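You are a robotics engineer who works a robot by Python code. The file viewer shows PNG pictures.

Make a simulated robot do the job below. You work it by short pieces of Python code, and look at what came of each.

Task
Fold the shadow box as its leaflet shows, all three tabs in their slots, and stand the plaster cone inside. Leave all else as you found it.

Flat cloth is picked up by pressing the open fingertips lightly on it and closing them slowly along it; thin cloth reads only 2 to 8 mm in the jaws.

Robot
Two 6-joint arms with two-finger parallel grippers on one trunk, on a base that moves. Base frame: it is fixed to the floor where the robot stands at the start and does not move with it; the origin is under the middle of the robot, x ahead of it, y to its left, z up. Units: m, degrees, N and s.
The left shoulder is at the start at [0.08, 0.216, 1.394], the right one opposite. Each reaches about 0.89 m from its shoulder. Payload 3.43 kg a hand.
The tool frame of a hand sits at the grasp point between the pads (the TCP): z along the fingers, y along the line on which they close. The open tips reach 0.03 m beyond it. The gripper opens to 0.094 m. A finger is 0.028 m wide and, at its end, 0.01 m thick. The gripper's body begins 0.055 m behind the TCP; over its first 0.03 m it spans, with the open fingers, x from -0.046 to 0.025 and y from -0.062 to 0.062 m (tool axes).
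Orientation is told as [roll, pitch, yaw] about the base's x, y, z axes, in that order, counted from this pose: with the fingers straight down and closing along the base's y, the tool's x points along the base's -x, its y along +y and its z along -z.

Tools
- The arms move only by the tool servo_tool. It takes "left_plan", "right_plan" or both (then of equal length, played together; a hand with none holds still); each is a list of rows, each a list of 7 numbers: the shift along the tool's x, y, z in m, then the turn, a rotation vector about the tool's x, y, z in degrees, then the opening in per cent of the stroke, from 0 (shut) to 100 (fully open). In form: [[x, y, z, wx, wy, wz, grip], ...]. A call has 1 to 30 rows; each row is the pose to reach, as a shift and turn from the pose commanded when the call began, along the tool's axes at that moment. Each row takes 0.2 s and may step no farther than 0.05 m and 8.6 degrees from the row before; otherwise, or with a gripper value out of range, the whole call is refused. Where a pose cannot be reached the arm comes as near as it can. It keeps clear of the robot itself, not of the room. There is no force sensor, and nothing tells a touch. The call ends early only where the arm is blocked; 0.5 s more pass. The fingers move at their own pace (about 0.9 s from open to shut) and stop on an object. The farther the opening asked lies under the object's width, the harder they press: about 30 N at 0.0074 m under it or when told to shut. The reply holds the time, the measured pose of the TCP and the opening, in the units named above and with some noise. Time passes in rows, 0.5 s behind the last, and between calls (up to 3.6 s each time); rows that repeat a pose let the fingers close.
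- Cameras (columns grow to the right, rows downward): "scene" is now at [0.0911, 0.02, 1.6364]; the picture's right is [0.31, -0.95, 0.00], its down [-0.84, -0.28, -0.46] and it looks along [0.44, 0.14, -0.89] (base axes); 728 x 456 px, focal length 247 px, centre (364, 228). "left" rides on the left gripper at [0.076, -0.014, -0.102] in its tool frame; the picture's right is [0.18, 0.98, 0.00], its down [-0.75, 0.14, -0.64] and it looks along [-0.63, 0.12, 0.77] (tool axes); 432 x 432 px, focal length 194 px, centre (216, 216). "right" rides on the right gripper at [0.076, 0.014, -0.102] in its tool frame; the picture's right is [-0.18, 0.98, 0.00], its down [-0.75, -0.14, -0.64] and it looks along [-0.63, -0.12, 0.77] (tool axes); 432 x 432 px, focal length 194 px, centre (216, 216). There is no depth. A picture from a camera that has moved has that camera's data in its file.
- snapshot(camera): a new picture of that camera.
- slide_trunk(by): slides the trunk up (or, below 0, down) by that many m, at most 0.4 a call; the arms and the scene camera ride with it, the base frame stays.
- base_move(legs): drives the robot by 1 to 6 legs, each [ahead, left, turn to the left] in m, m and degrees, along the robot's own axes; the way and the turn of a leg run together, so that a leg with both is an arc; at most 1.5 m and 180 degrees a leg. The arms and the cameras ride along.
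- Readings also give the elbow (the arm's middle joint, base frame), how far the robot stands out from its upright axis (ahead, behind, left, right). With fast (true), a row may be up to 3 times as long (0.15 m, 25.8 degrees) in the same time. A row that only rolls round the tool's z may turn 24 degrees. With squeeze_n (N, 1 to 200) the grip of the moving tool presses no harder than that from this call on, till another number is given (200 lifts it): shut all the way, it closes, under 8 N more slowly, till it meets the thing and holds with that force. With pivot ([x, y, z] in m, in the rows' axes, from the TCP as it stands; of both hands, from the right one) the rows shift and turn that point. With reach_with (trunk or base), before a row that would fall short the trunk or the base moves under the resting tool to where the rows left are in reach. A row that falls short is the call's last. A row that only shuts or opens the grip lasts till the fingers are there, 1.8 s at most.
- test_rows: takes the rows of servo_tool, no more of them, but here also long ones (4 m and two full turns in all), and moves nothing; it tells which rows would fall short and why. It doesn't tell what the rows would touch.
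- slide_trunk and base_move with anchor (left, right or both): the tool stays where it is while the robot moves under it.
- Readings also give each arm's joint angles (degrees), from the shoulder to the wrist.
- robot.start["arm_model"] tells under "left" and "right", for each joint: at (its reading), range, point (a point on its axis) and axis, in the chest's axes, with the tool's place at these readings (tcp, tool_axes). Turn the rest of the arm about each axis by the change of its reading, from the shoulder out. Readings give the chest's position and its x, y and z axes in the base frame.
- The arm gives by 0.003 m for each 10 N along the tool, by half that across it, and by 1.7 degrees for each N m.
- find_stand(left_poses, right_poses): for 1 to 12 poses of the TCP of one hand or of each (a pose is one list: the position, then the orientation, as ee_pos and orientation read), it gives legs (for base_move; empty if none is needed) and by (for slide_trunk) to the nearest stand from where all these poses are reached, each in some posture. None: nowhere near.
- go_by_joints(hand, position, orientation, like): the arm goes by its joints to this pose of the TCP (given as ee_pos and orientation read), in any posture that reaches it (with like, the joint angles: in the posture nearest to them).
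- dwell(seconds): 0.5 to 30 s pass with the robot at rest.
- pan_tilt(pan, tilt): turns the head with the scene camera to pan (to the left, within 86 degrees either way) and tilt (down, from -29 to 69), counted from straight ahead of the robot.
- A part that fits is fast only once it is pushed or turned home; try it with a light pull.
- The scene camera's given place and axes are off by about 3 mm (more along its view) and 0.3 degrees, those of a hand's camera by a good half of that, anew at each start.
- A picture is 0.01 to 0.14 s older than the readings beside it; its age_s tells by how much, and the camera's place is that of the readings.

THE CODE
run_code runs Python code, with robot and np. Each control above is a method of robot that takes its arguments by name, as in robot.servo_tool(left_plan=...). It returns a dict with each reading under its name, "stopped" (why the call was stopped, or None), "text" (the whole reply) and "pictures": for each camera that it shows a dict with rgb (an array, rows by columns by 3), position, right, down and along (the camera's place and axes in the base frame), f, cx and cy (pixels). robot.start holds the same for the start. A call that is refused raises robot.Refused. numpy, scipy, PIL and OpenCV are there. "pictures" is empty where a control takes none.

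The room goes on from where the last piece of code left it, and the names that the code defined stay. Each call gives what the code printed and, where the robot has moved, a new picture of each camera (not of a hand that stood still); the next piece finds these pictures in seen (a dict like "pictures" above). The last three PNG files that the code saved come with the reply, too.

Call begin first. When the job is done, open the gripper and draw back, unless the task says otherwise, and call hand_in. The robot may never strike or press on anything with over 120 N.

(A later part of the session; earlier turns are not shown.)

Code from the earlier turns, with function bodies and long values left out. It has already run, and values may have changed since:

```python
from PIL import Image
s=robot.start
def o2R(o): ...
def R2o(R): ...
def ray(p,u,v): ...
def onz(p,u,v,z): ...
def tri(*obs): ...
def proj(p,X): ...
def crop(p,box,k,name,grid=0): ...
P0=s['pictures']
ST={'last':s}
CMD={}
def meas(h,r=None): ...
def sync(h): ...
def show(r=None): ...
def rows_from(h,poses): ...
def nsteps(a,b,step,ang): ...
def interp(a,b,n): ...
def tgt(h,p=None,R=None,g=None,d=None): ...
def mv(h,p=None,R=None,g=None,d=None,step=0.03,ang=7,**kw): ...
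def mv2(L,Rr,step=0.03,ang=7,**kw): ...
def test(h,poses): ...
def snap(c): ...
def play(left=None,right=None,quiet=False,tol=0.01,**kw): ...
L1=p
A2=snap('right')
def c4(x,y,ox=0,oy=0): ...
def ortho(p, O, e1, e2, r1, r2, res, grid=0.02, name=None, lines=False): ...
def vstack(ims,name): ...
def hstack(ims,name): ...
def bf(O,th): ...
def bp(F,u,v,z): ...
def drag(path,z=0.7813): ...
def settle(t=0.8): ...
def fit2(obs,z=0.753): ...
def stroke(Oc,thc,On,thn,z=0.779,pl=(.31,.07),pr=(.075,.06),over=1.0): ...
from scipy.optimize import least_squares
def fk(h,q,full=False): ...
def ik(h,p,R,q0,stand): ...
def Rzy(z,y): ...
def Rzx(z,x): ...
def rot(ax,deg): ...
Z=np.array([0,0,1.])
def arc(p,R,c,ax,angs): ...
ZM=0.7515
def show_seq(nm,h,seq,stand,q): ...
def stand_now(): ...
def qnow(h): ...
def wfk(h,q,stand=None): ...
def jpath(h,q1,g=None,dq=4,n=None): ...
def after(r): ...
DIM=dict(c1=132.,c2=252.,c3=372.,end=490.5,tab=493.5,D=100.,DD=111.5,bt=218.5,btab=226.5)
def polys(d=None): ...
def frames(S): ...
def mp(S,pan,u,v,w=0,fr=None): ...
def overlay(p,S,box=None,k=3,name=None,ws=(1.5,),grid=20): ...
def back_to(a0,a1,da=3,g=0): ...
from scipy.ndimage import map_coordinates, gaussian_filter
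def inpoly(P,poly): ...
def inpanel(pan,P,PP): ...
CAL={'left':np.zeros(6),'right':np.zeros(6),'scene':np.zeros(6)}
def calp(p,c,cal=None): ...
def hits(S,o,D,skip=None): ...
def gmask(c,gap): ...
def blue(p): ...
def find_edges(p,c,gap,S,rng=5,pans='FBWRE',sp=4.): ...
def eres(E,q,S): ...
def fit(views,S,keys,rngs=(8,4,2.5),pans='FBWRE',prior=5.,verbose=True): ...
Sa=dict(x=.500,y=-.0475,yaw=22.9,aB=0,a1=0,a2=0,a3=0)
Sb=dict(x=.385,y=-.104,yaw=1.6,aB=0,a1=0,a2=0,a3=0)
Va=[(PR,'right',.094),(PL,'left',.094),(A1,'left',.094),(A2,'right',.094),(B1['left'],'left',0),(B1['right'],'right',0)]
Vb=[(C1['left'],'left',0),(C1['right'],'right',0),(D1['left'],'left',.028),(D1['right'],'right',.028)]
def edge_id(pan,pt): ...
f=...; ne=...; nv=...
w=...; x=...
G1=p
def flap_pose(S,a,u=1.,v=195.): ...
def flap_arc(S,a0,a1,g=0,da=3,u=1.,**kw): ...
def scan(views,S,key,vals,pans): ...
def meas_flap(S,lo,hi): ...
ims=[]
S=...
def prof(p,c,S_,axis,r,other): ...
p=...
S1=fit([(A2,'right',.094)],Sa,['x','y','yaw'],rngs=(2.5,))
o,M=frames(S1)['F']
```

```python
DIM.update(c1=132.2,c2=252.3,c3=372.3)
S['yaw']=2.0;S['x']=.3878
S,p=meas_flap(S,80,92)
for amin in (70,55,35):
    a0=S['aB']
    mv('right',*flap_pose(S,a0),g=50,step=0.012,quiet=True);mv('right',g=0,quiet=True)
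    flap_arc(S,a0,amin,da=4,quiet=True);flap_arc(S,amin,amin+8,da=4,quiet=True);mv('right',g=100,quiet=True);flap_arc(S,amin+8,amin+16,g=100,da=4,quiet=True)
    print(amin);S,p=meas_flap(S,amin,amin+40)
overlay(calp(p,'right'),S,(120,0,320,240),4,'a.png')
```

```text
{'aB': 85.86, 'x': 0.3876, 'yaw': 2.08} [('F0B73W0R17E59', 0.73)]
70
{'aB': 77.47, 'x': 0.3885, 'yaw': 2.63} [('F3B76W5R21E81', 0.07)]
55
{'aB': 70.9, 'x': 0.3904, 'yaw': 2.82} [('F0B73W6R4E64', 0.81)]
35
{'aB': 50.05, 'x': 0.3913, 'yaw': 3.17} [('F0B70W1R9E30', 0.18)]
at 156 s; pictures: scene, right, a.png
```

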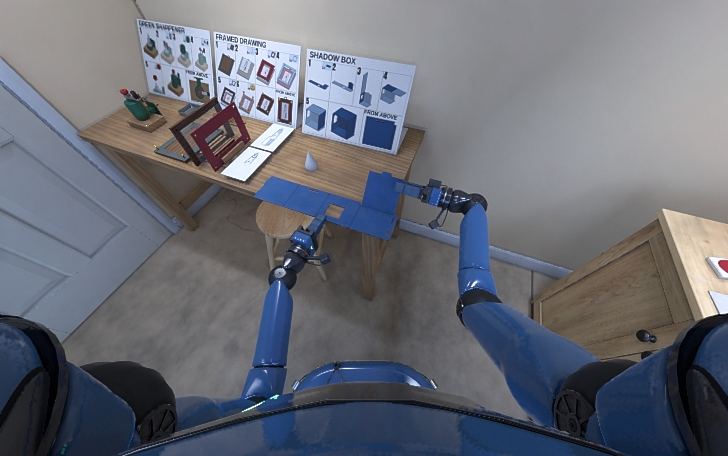

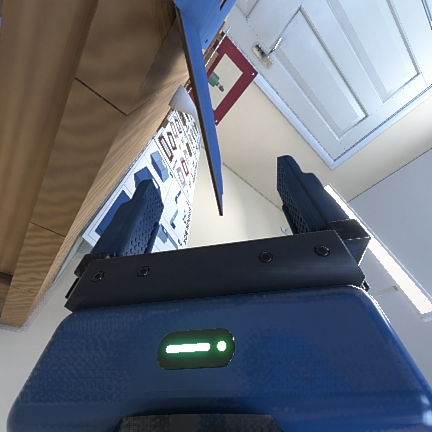

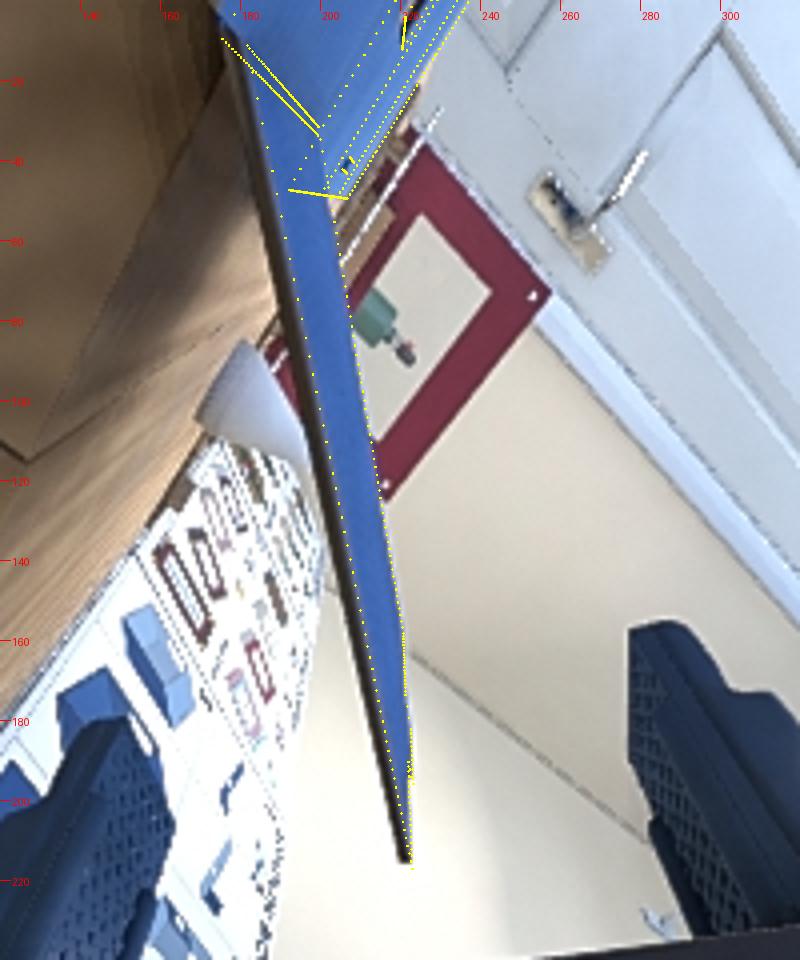

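```python
F=bf([S['x'],S['y'],0],S['yaw'])
mv('right',d=-0.05*F[1],step=0.02,quiet=True)
RV2=Rzx(F[1]*0.6-Z*0.8,-F[2])
mv('right',bp(F,-.05,.11,0.90),Rzx(F[1]*0.85-Z*0.5,-F[2]),g=60,quiet=True)
mv('right',bp(F,.03,.095,0.89),RV2);settle()
p=snap('right');G2=p
S=fit([(p,'right',.056)],S,['x','y','yaw','aB'],rngs=(8,5,3,2),prior=10)
overlay(calp(p,'right'),S,(40,0,420,240),4,'b.png')
```

```text
t 160.2 stop None
  left [0.3597 0.1247 0.7518] [-90.2, -0.1, 91.6] gap 0.0021 err [-0.0009  0.0013  0.    ] J [1.9, -7.8, 0.0, 99.6, 86.5, -24.7, 3.8]
  right [ 0.4852 -0.0712  0.8873] [36.7, 0.1, 2.9] gap 0.0563 err [ 0.0007 -0.0006 -0.0027] J [-2.2, 33.5, 0.0, 100.2, 36.4, -112.4, 44.3]
{'x': 0.3874, 'y': -0.1057, 'yaw': 2.78, 'aB': 49.69} [('F76B26W95R77E62', 0.06)]
at 161 s; pictures: scene, right, b.png
```

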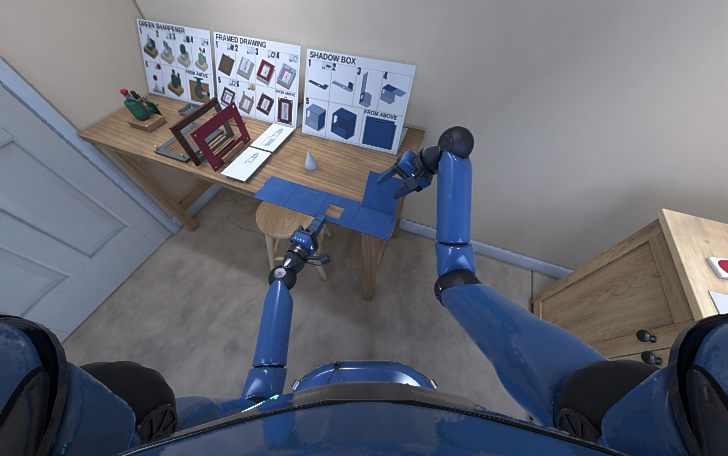

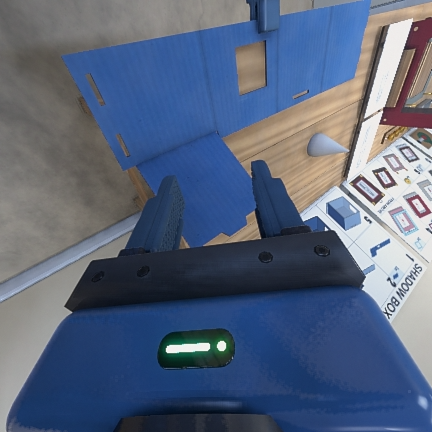

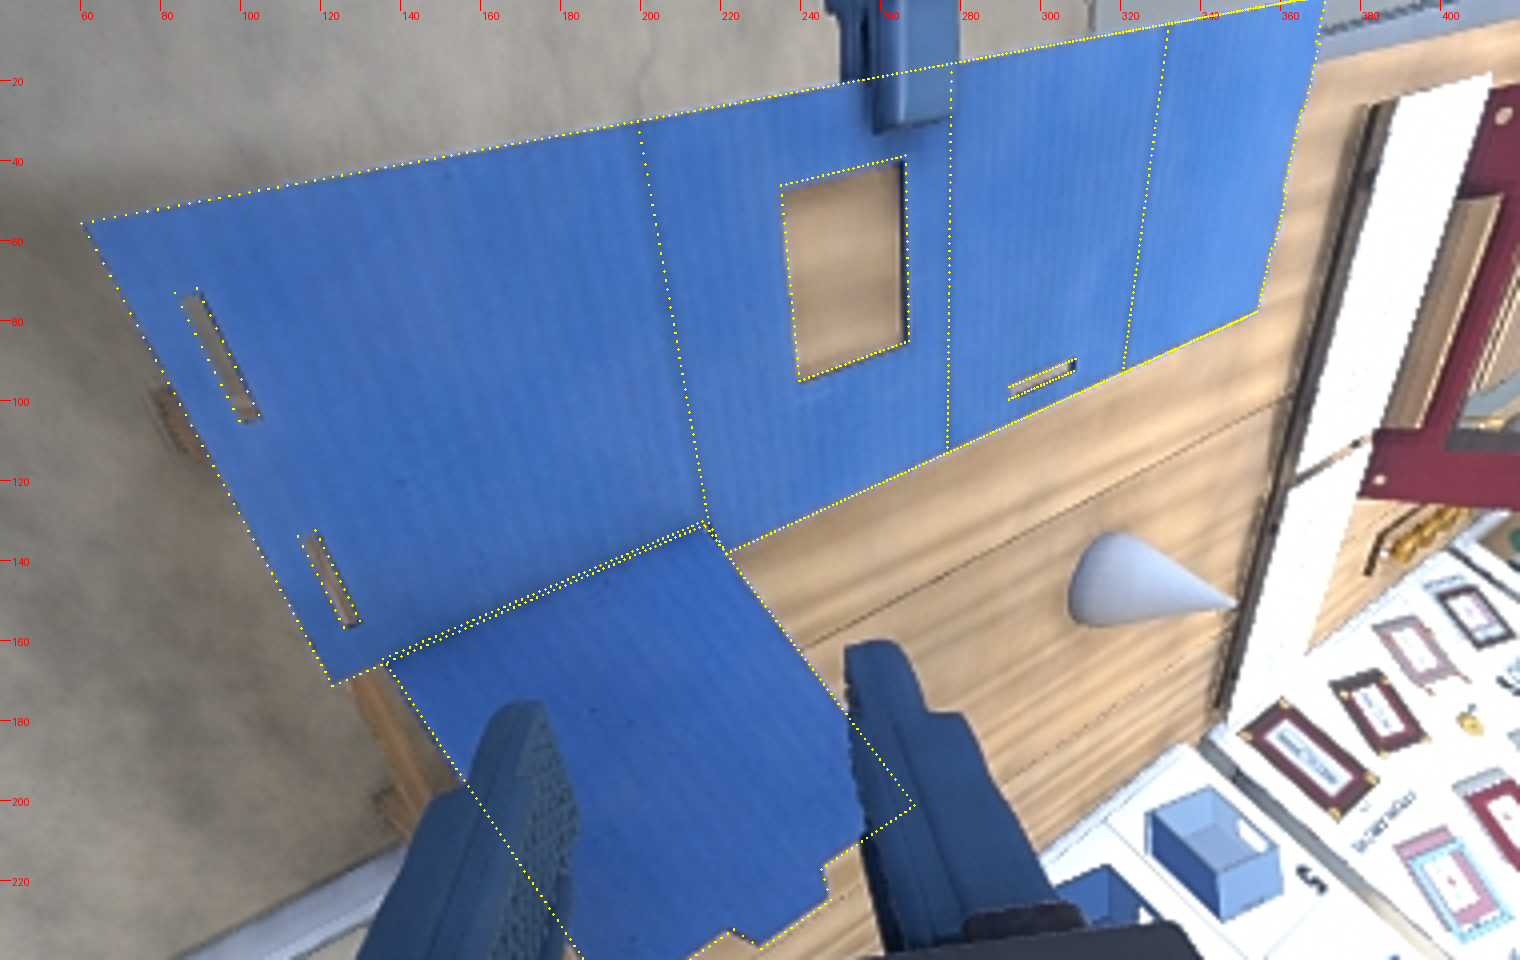

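```python
mv('right',bp(F,-.05,.11,0.90),Rzx(F[1]*0.85-Z*0.5,-F[2]),quiet=True)
S2=dict(S,x=.3885)
mv('right',*flap_pose(S2,49.7,-50),g=50,quiet=True)
mv('right',*flap_pose(S2,49.7),step=0.012,quiet=True)
mv('right',g=0,quiet=True)
flap_arc(S2,49.7,1.0)
pW0,RW0=meas('left');F=bf([S['x'],S['y'],0],S['yaw']);c1=bp(F,.1322,0,ZM)
print('left grip in blank frame',(pW0-F[0])@F[1],(pW0-F[0])@F[2])
def wall_poses(a0,a1,da=3,g=0):
    n=max(1,int(np.ceil(abs(a1-a0)/da)));return [(p,R,g) for p,R in arc(pW0,RW0,c1,F[2],np.linspace(a0,a1,n+1)[1:])]
test('left',wall_poses(0,143,5))
show_seq('L','left',arc(pW0,RW0,c1,F[2],(0,45,90,120,143)),stand_now(),qnow('left'))
```

```text
t 171.8 stop None
  left [0.3602 0.1241 0.752 ] [-90.2, -0.1, 91.5] gap 0.0021 err [-0.0004  0.0007  0.0002] J [1.8, -7.7, 0.0, 99.6, 86.3, -24.6, 4.0]
  right [ 0.5851 -0.0953  0.7536] [90.1, -0.5, 2.6] gap 0.002 err [ 0.0019 -0.      0.0004] J [12.8, 38.6, 0.0, 34.1, 92.8, -81.6, -18.2]
left grip in blank frame 0.2308947512214068 -0.015987628070272382
every row is in reach
   L [0.36  0.124 0.752] [  2.  -8.  99.  87. -25.   4.] 
   L [0.362 0.095 0.822] [ -3.  -9. 114.  52. -25.  -5.] 
   L [0.365 0.025 0.85 ] [-17. -10. 121.  11. -22. -11.] 
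   L [ 0.367 -0.024  0.837] [-28. -11. 118. -20. -20. -11.] 
   L [ 0.369 -0.054  0.81 ] [-34. -10. 113. -45. -19. -10.]
at 172 s; pictures: scene, right
```

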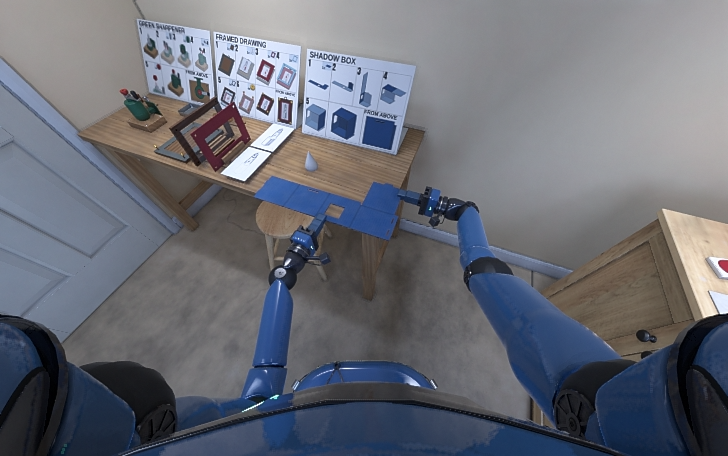

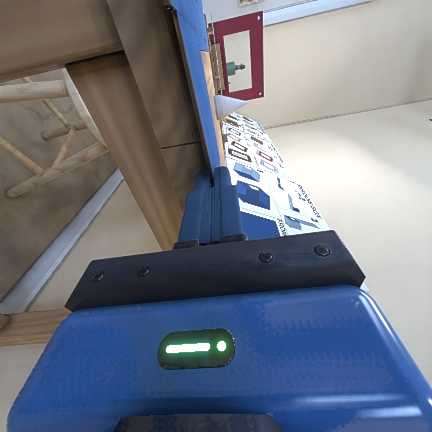

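```python
play(left=wall_poses(0,45,2.5));settle()
S.update(aB=1,a1=45)
overlay(snap('scene'),S,(240,110,440,260),6,'b.png')
```

```text
t 176.0 stop None
  left [0.3627 0.0962 0.8221] [-89.2, -45.0, 91.1] gap 0.0021 err [0.0011 0.0013 0.0005] J [-3.2, -8.9, 0.0, 113.8, 53.0, -24.7, -5.4]
  right [ 0.5852 -0.0956  0.7538] [90.2, -0.6, 2.7] gap 0.002 err [ 0.002  -0.0003  0.0006] J [12.8, 38.6, 0.0, 33.9, 93.0, -81.7, -18.4]
at 177 s; pictures: scene, left, b.png
```

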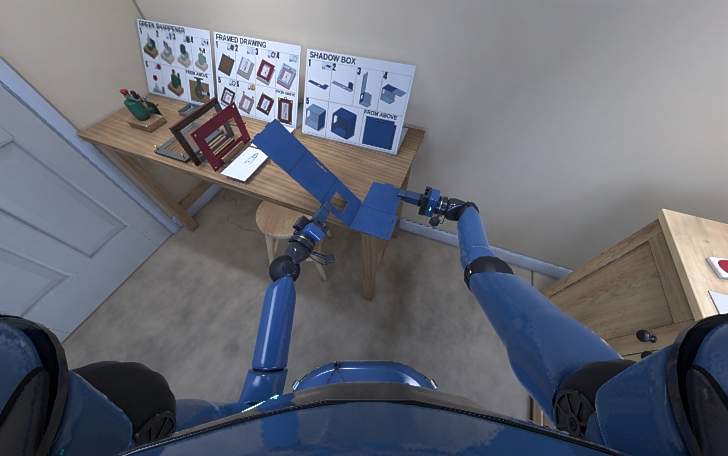

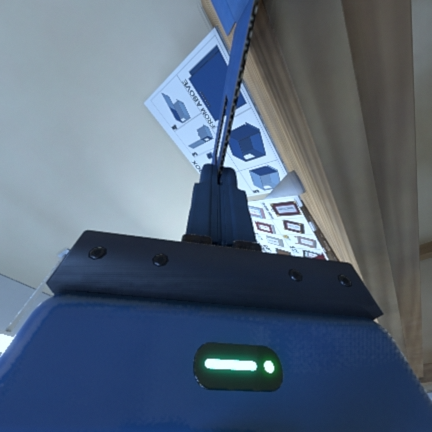

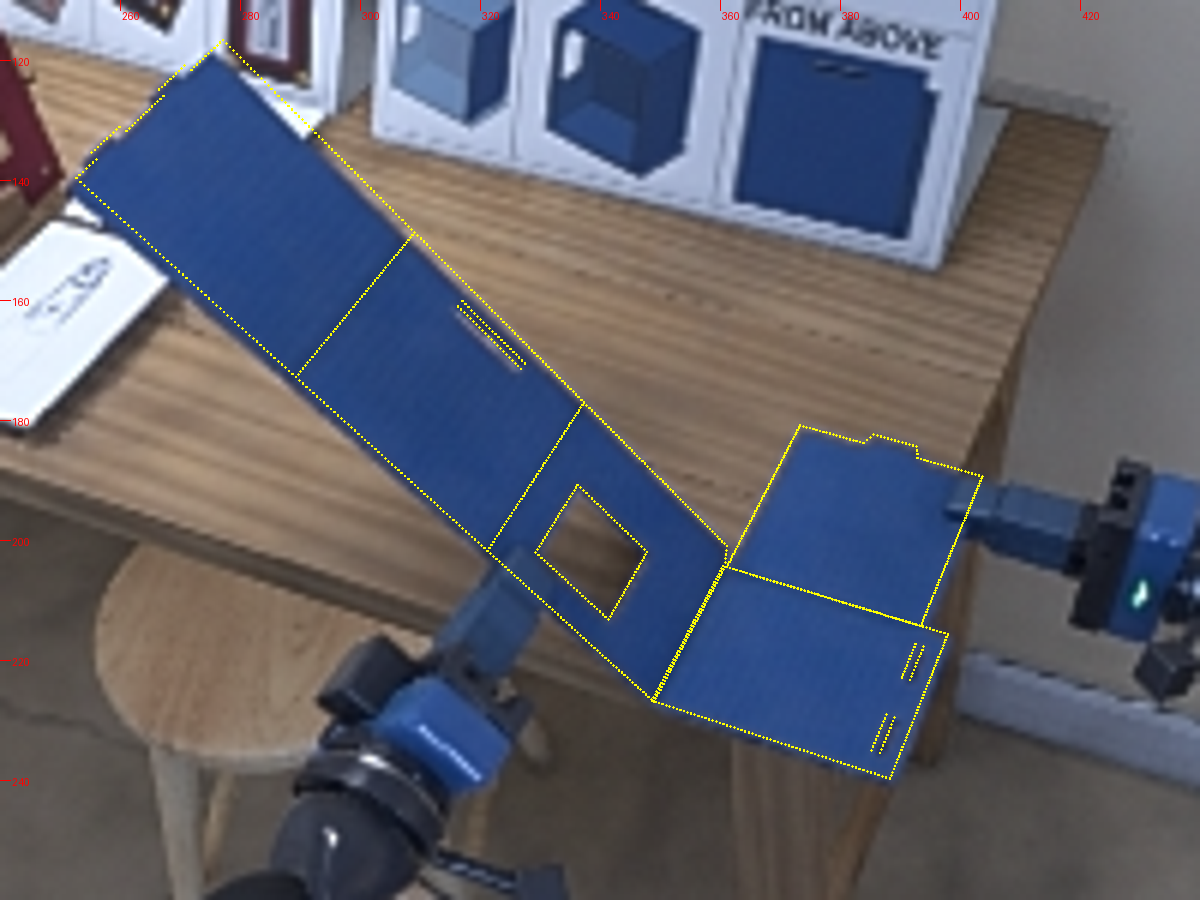

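```python
play(left=wall_poses(45,115,2.5));settle()
S.update(a1=115)
overlay(snap('scene'),S,(300,60,520,260),5,'b.png')
```

```text
t 183.1 stop None
  left [ 0.3665 -0.0163  0.8417] [87.6, -64.9, -84.9] gap 0.0021 err [-0.0005  0.0003  0.001 ] J [-26.3, -10.7, 0.0, 119.3, -14.7, -20.1, -11.1]
  right [ 0.584  -0.0958  0.7532] [90.2, -0.7, 2.8] gap 0.002 err [ 0.0008 -0.0005  0.    ] J [12.8, 38.6, 0.0, 34.2, 92.8, -81.9, -18.2]
at 184 s; pictures: scene, left, b.png
```

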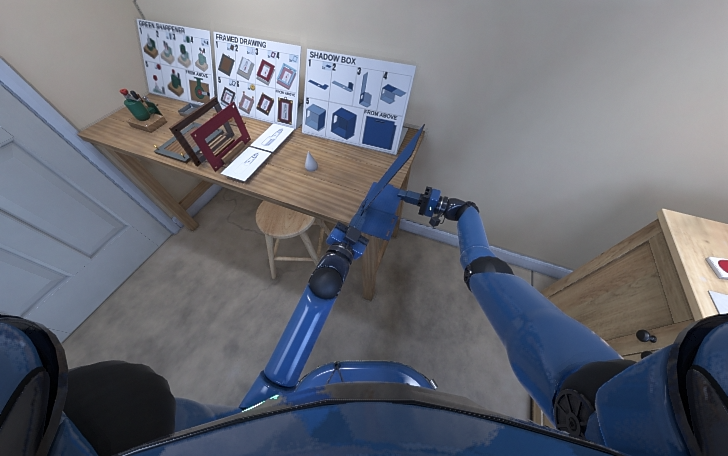

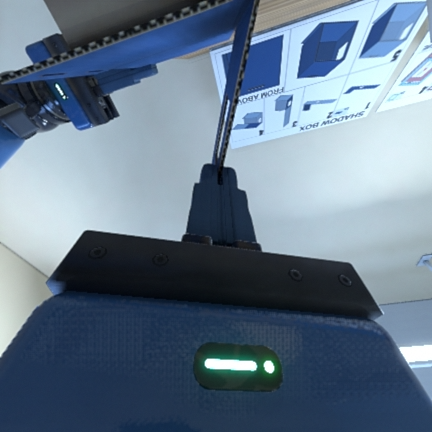

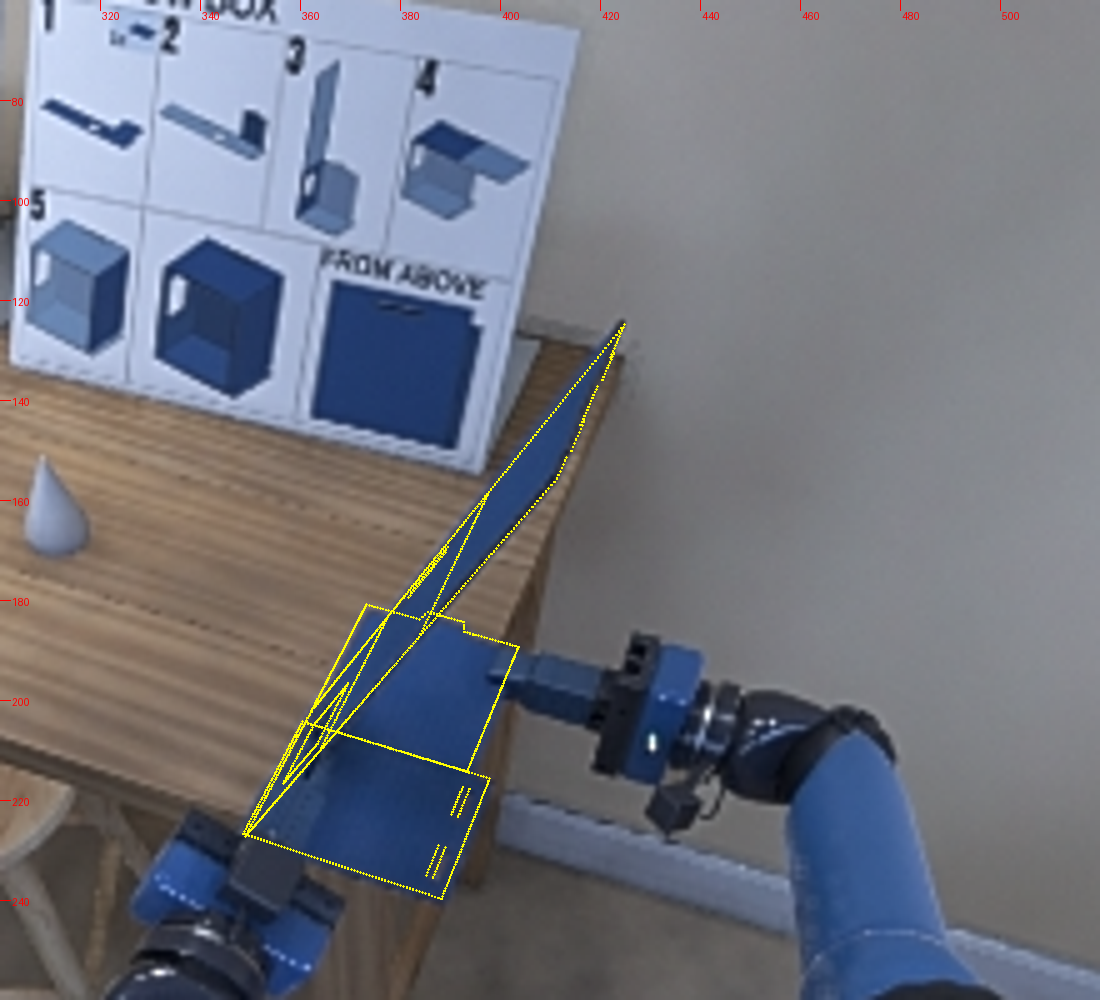

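```python
play(left=wall_poses(115,143,2.5));settle(1.0)
K0={c:snap(c) for c in ('scene','left')}
play(left=wall_poses(143,98,3))
mv('left',g=70);settle(1.0)
K1={c:snap(c) for c in ('scene','left')}
hstack([overlay(K0['scene'],dict(S,a1=143),(320,100,520,260),4),overlay(K1['scene'],dict(S,a1=98),(300,80,450,260),4)],'a.png')
overlay(calp(K1['left'],'left'),dict(S,a1=98),(0,0,432,240),3,'b.png')
```

```text
PROBLEM None
clock: 186.8
left_ee_pos: [0.3641, -0.0523, 0.8202]
left_orientation: [91.9, -37.7, -87.9]
left_finger_gap: 0.0033
left_joint angles: [-33.9, -11.1, 0.0, 114.1, -48.6, -17.2, -5.3]
left_elbow: [-0.1544, -0.01, 0.7806]
right_ee_pos: [0.5851, -0.098, 0.7531]
right_orientation: [90.5, 0.2, 2.9]
right_finger_gap: 0.0043
right_joint angles: [13.0, 39.5, 0.0, 32.0, 93.2, -82.1, -18.4]
right_elbow: [0.3126, -0.3564, 0.8861]
left joints allow a turn about the tool's z of: [160.0, -180.0]
trunk travel left (down, up): [-0.472, 0.368]
robot x, y, heading: [-0.1027, -0.2459, 24.3]
stands out: [0.713, 0.398, 0.347, 0.392]
chest position: [-0.1052, -0.248, 1.1425]
chest axes: [[0.9113, 0.4118, 0.002], [-0.4118, 0.9113, -0.0006], [-0.0021, -0.0003, 1.0]]
head pan, tilt: [0.1, 55.1]
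t 186.8 stop None
  left [ 0.3641 -0.0523  0.8202] [91.9, -37.7, -87.9] gap 0.0033 err [-0.0047  0.0012  0.0097] J [-33.9, -11.1, 0.0, 114.1, -48.6, -17.2, -5.3]
  right [ 0.5851 -0.098   0.7531] [90.5, 0.2, 2.9] gap 0.0043 err [ 0.0019 -0.0027 -0.0001] J [13.0, 39.5, 0.0, 32.0, 93.2, -82.1, -18.4]
Traceback (most recent call last):
  File "code39", line 1, in <module>
    play(left=wall_poses(115,143,2.5));settle(1.0)
    ~~~~^^^^^^^^^^^^^^^^^^^^^^^^^^^^^^
  File "code5", line 18, in play
    raise RuntimeError('move fell short')
RuntimeError: move fell short
at 187 s; pictures: scene, left
```

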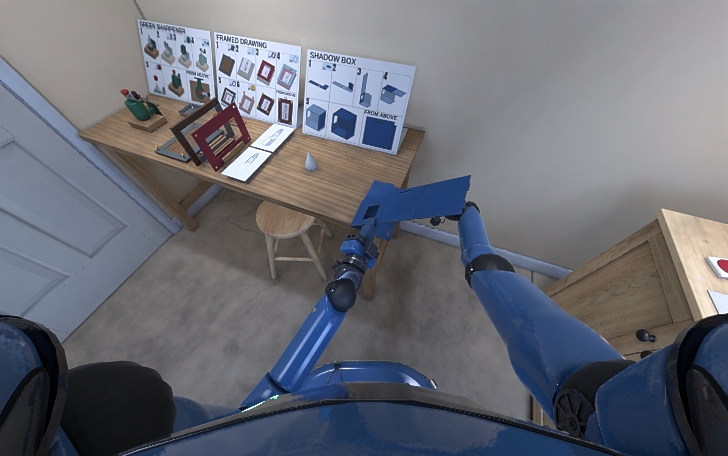

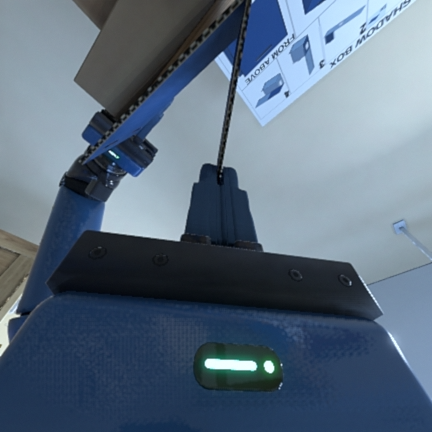

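```python
K0=dict(seen)
CMD['left']=list(wall_poses(140,143)[-1])
play(left=wall_poses(143,115,2.5),tol=0.03);show(settle(0.6))
K1={c:snap(c) for c in ('scene','left','right')}
hstack([overlay(K0['scene'],dict(S,a1=143),(320,140,500,260),5),overlay(K1['scene'],dict(S,a1=115),(320,110,450,260),5)],'a.png')
vstack([overlay(calp(K0['left'],'left'),dict(S,a1=140),(0,0,432,200),3),overlay(calp(K1['left'],'left'),dict(S,a1=115),(0,0,432,200),3)],'b.png')
```

```text
t 190.9 stop None
  left [ 0.3668 -0.0161  0.8397] [86.8, -65.1, -84.0] gap 0.0022 err [-0.0002  0.0005 -0.001 ] J [-26.3, -10.7, 0.0, 119.4, -14.6, -20.7, -11.2]
  right [ 0.5852 -0.0955  0.7536] [90.2, -0.4, 2.5] gap 0.0022 err [ 0.002  -0.0002  0.0004] J [12.8, 38.2, 0.0, 35.1, 92.9, -81.5, -17.4]
t 191.5 stop None
  left [ 0.3668 -0.0161  0.8398] [87.0, -64.9, -84.0] gap 0.0022 err [-0.0002  0.0005 -0.0009] J [-26.4, -10.7, 0.0, 119.4, -14.8, -20.7, -11.1]
  right [ 0.5852 -0.0955  0.7536] [90.2, -0.4, 2.5] gap 0.0022 err [ 0.002  -0.0002  0.0004] J [12.8, 38.2, 0.0, 35.0, 92.9, -81.5, -17.4]
at 191 s; pictures: scene, left, a.png, b.png
```

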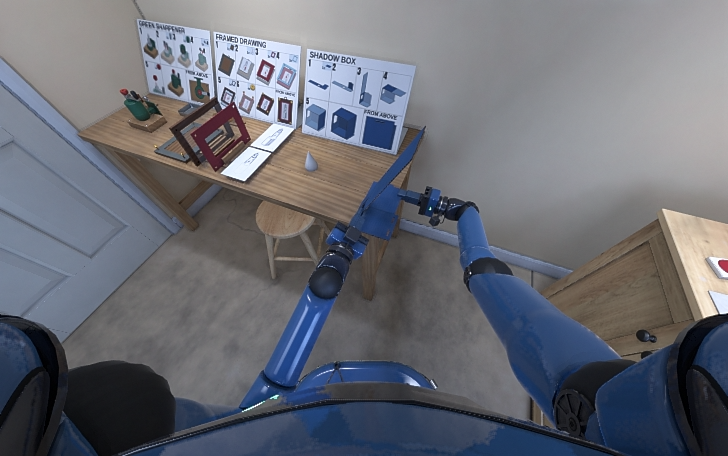

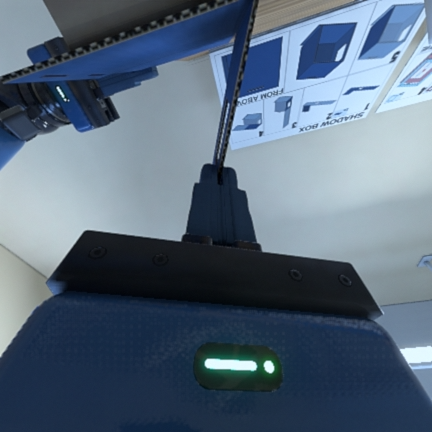

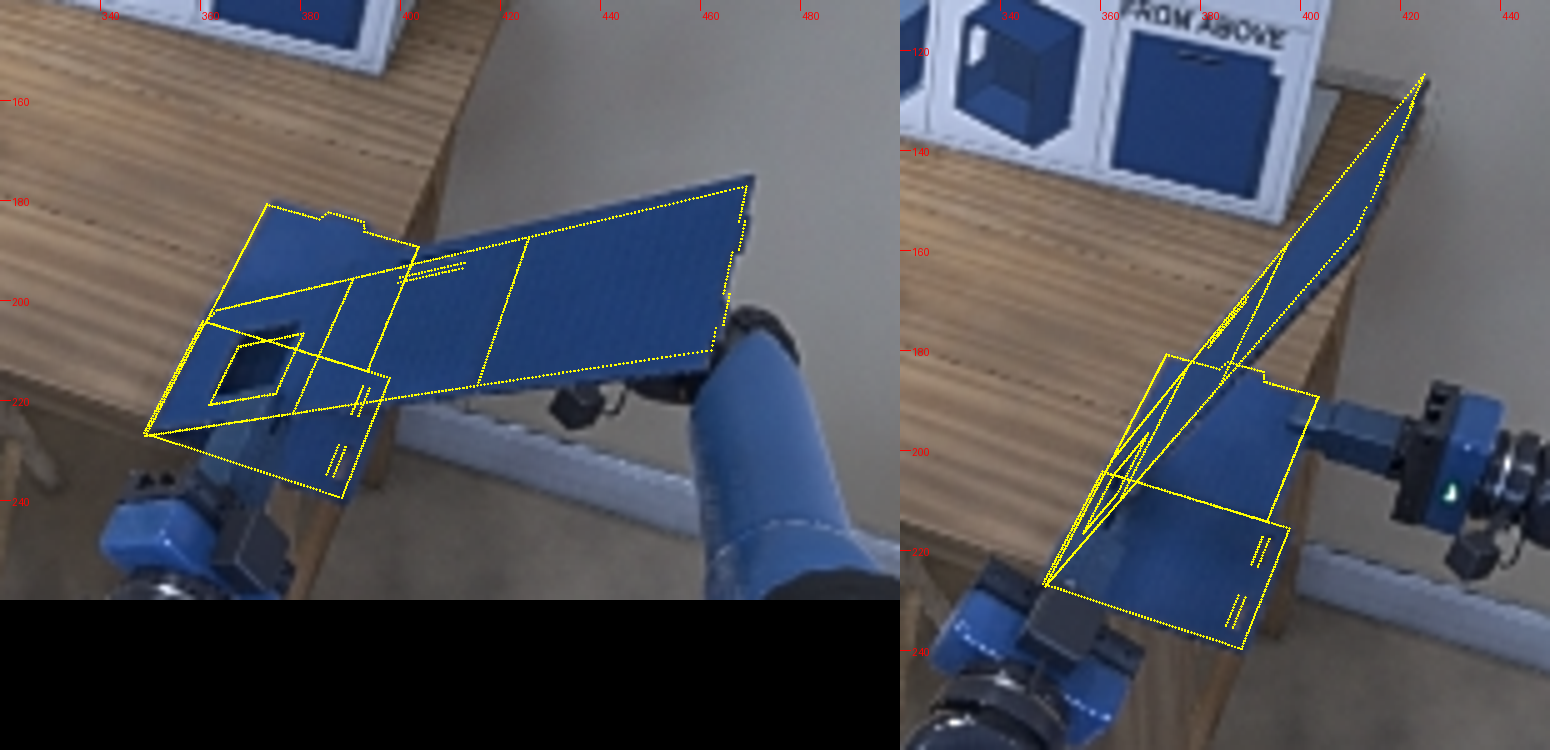

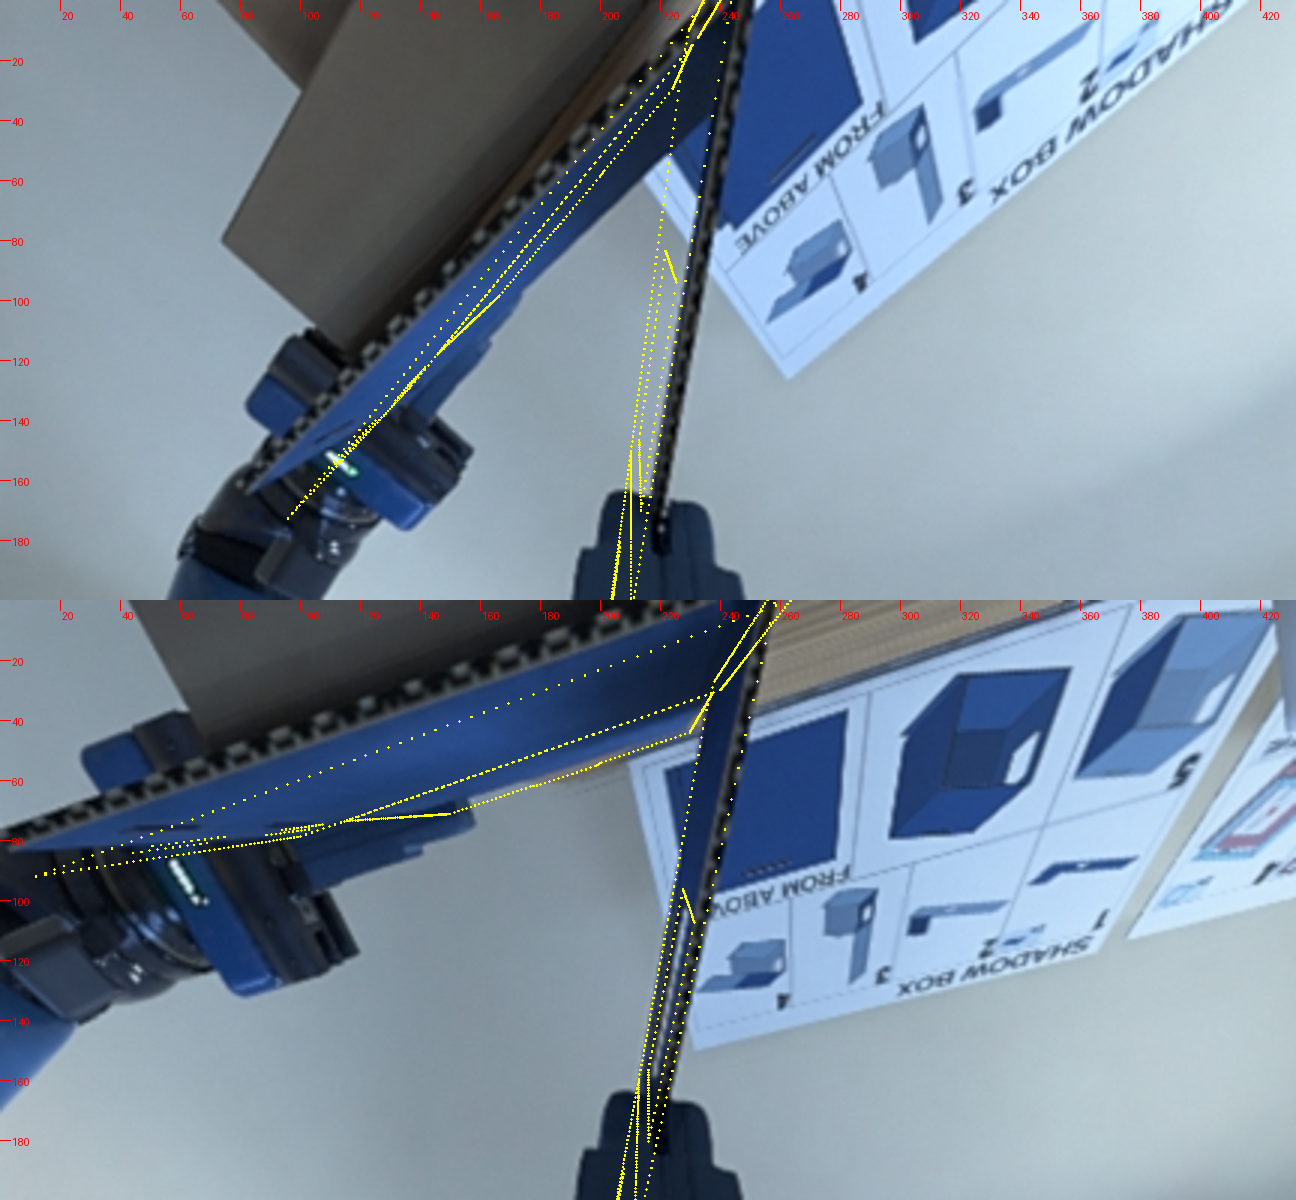

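```python
play(left=wall_poses(115,95,2.5))
mv('left',g=70);settle(1.0)
K1={c:snap(c) for c in ('scene','left','right')}
overlay(K1['scene'],dict(S,a1=90),(300,80,450,260),5,'a.png')
vstack([overlay(calp(K1[c],c),dict(S,a1=90),(0,0,432,200),3) for c in('left','right')],'b.png')
```

```text
t 193.5 stop None
  left [0.3658 0.0164 0.8496] [75.7, -84.8, -73.2] gap 0.0022 err [ 0.0004 -0.     -0.0002] J [-19.3, -10.5, 0.0, 120.7, 6.5, -21.6, -11.2]
  right [ 0.5852 -0.0954  0.7535] [90.2, -0.5, 2.6] gap 0.0022 err [ 0.002  -0.0001  0.0003] J [12.8, 38.2, 0.0, 35.0, 92.8, -81.5, -17.5]
t 194.6 stop None
  left [0.3658 0.0168 0.8494] [78.7, -84.9, -76.0] gap 0.0657 err [ 0.0004  0.0004 -0.0004] J [-19.3, -10.6, 0.0, 120.6, 6.2, -21.1, -10.9]
  right [ 0.5844 -0.0957  0.7543] [89.9, -0.8, 2.7] gap 0.0025 err [ 0.0012 -0.0004  0.0011] J [12.8, 38.3, 0.0, 34.8, 92.5, -81.5, -17.8]
at 196 s; pictures: scene, left, a.png, b.png
```

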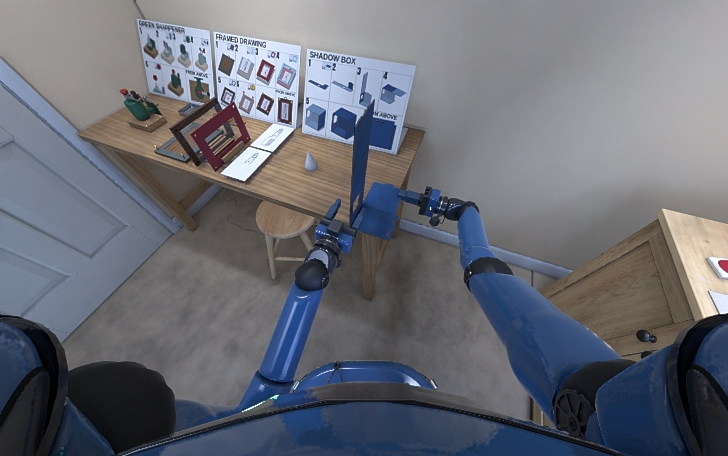

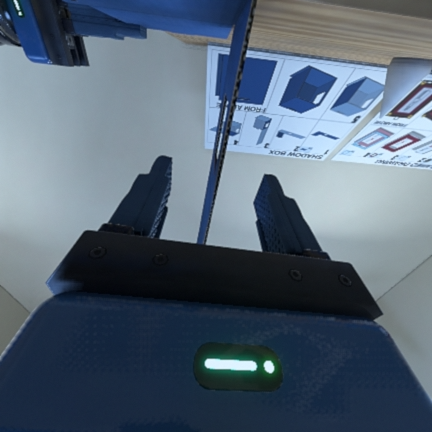

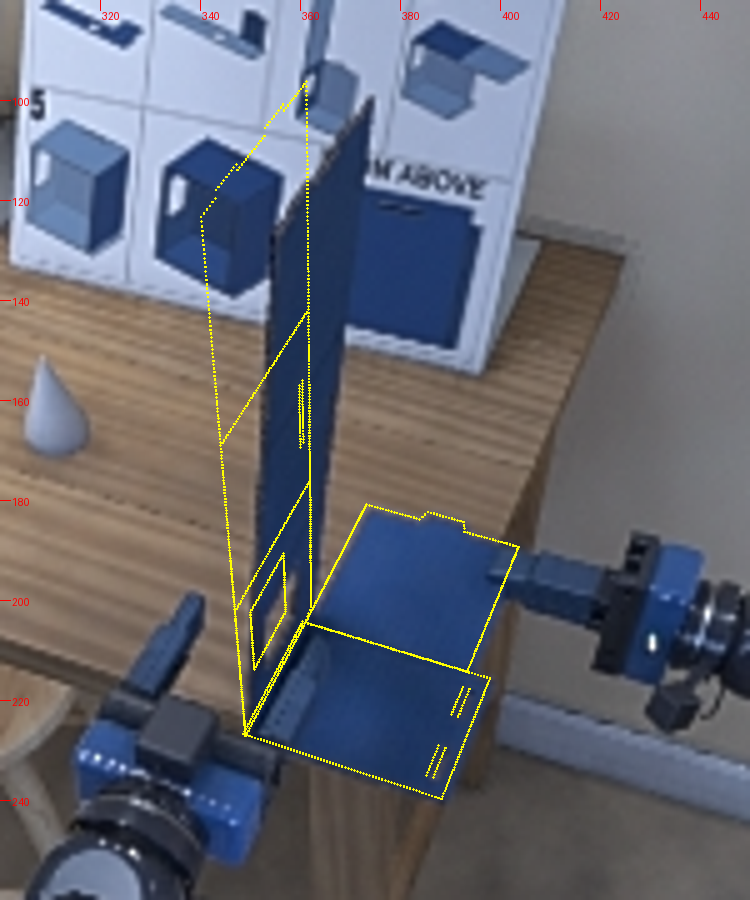

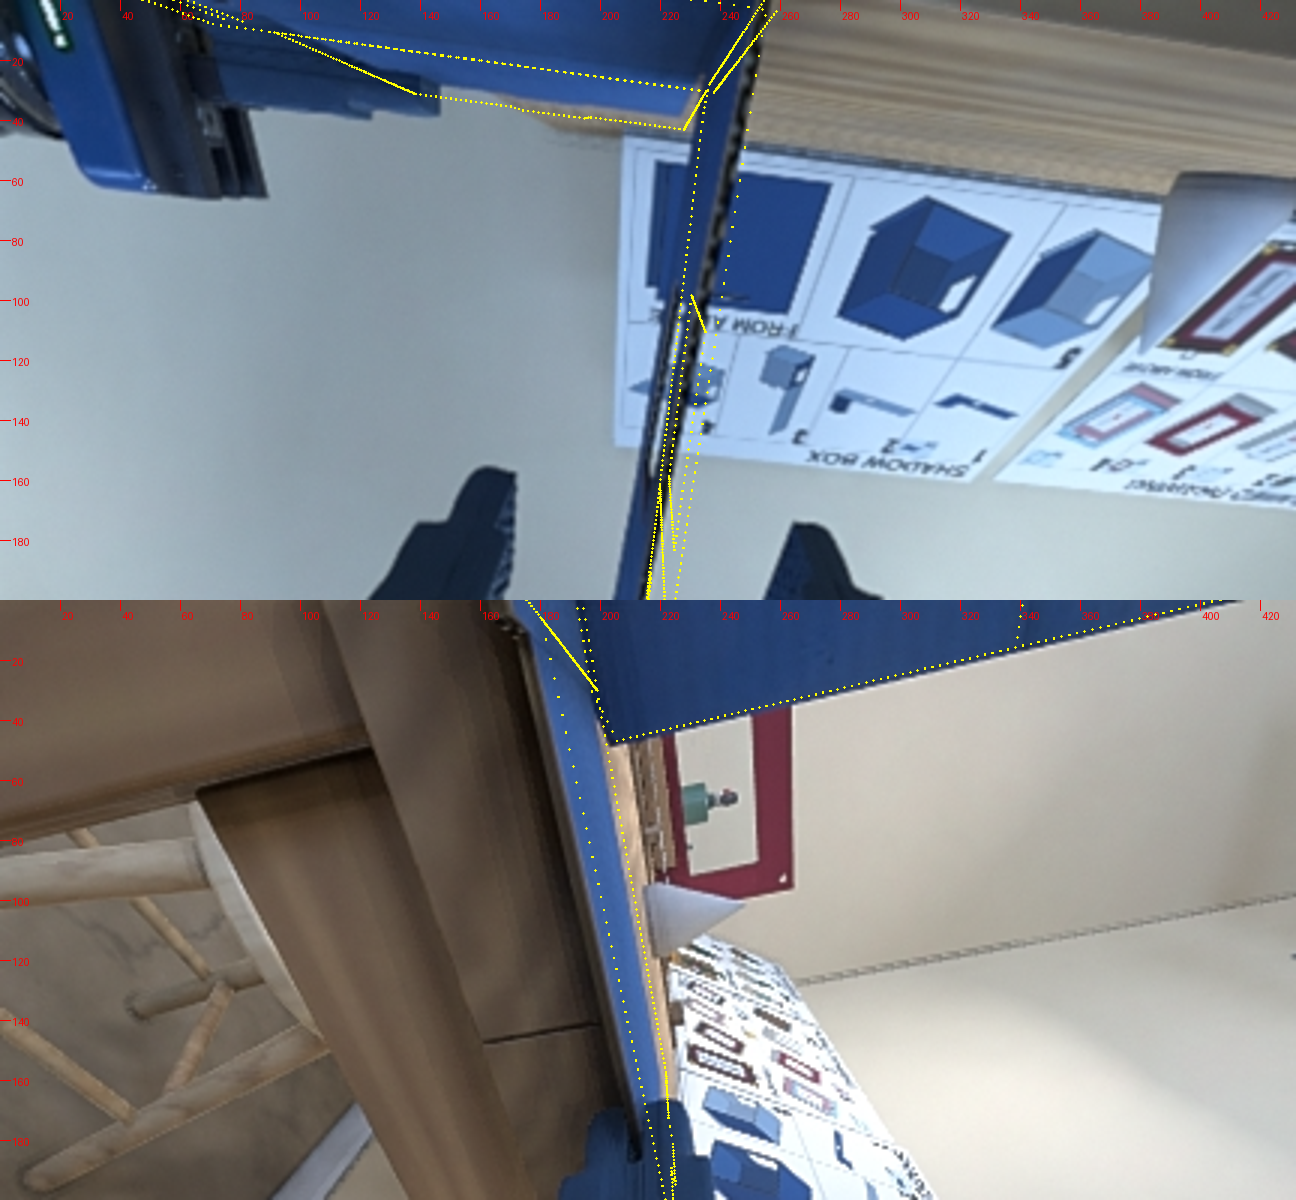

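```python
ims=[]
for p,boxes in ((G1,[(130,168,170,218),(266,146,306,196)]),(L1,[(122,144,162,194),(264,168,304,218)])):
    for b in boxes: crop(p,b,10,'_t.png',10);ims.append(Image.open('_t.png').copy())
import os;os.remove('_t.png')
hstack(ims,'a.png')
```

```text
at 196 s; pictures: a.png
```

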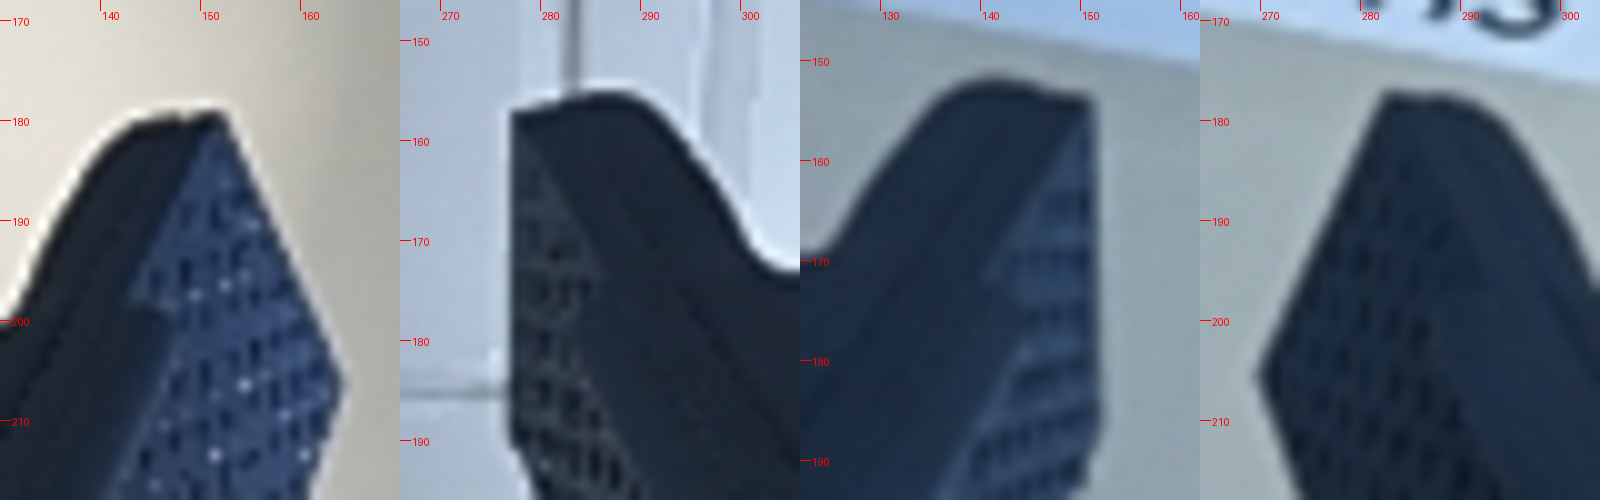

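```python
TC={}
for c in ('left','right'):
    p=P0[c];pp,Rr=meas(c,s);TC[c]=dict(position=Rr.T@(p['position']-pp),right=Rr.T@p['right'],down=Rr.T@p['down'],along=Rr.T@p['along'],f=p['f'],cx=216.,cy=216.);print(TC[c])
FO={'right':(.0937,np.array([(152.3,179.0),(164.5,206.2),(277.0,157.1),(276.7,189.7)])),'left':(.094,np.array([(151.3,153.6),(152.2,186.3),(282.4,177.0),(269.7,205.4)]))}
def fres(c,cal,geo=(14,30,0)):
    g,uv=FO[c];hw,zt,dg=np.array(geo)/1000;g=g/2+dg;X=np.array([[hw,-g,zt],[-hw,-g,zt],[hw,g,zt],[-hw,g,zt]])
    return (proj(calp(TC[c],c,cal),X)-uv).ravel()
sg=np.array([1.7,1.7,2.5,.17,.17,.17])
for c in FO:
    r=least_squares(lambda k:np.r_[fres(c,k)/0.25,k/sg],np.zeros(6));print(c,r.x.round(2),fres(c,r.x).round(2),'old',CAL[c].round(2))
def f2(y):
    xx=y[:-3];geo=y[-3:]
    return np.r_[f(xx)*w,fres('left',xx[7:13],geo)*4,fres('right',xx[13:19],geo)*4,(geo-[14,30,0])/[.5,.5,.3]]
r=least_squares(f2,np.r_[x,14,30,0],method='lm');y=r.x;print(y[:19].round(2),y[-3:],fres('left',y[7:13],y[-3:]).round(2),fres('right',y[13:19],y[-3:]).round(2))
print(y[19+ne:-3].reshape(nv,6).round(2))
```

```text
{'position': array([ 0.0767, -0.0143, -0.1021]), 'right': array([0.1831, 0.9831, 0.0008]), 'down': array([-0.753 ,  0.1407, -0.6428]), 'along': array([-0.632 ,  0.1171,  0.7661]), 'f': 194.1, 'cx': 216.0, 'cy': 216.0}
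{'position': array([ 0.0772,  0.0145, -0.103 ]), 'right': array([-0.1848,  0.9827,  0.0032]), 'down': array([-0.7544, -0.1398, -0.6413]), 'along': array([-0.6299, -0.121 ,  0.7672]), 'f': 194.1, 'cx': 216.0, 'cy': 216.0}
right [ 0.68 -0.49  0.39 -0.11  0.04 -0.03] [-0.13 -0.66  0.46  0.74 -0.04 -0.25 -0.24  0.28] old [-1.47 -1.41 -3.87 -0.07 -0.05  0.13]
left [ 0.39 -0.18  5.63 -0.22 -0.08 -0.24] [ 0.25 -0.87  0.29  1.32  0.18 -0.88 -0.81  0.63] old [-1.59  0.62  1.27  0.02  0.   -0.  ]
[ 500.99  -47.86   23.29  386.19 -104.63    1.87   -0.28   -0.37    1.19    2.88   -0.03    0.13   -0.17    0.37    0.78   -2.28    0.07    0.12   -0.03] [13.5614 29.4817  0.9103] [ 0.37 -0.18  0.26  0.46  0.16 -0.26 -0.22 -0.12] [ 0.09  0.01  0.05  0.15  0.33  0.46  0.1  -0.5 ]
[[ 0.1   0.24  0.1  -0.1   0.02  0.01]
 [-0.01 -0.1  -0.26  0.06 -0.07  0.01]
 [-0.   -0.2  -0.06  0.05  0.   -0.02]
 [-0.05 -0.24  0.09  0.05 -0.04  0.  ]
 [-0.07  0.75  0.12 -0.16  0.03 -0.02]
 [-0.05 -0.49  0.03  0.08 -0.01 -0.02]
 [ 0.06  0.1  -0.02 -0.03 -0.01  0.  ]
 [ 0.1   0.24 -0.07 -0.06  0.02 -0.  ]
 [-1.15 -0.28 -0.05  0.04 -0.15  0.  ]
 [-1.19 -0.02 -0.17  0.09 -0.19 -0.03]]
at 196 s; pictures: none, as the robot has not moved
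```

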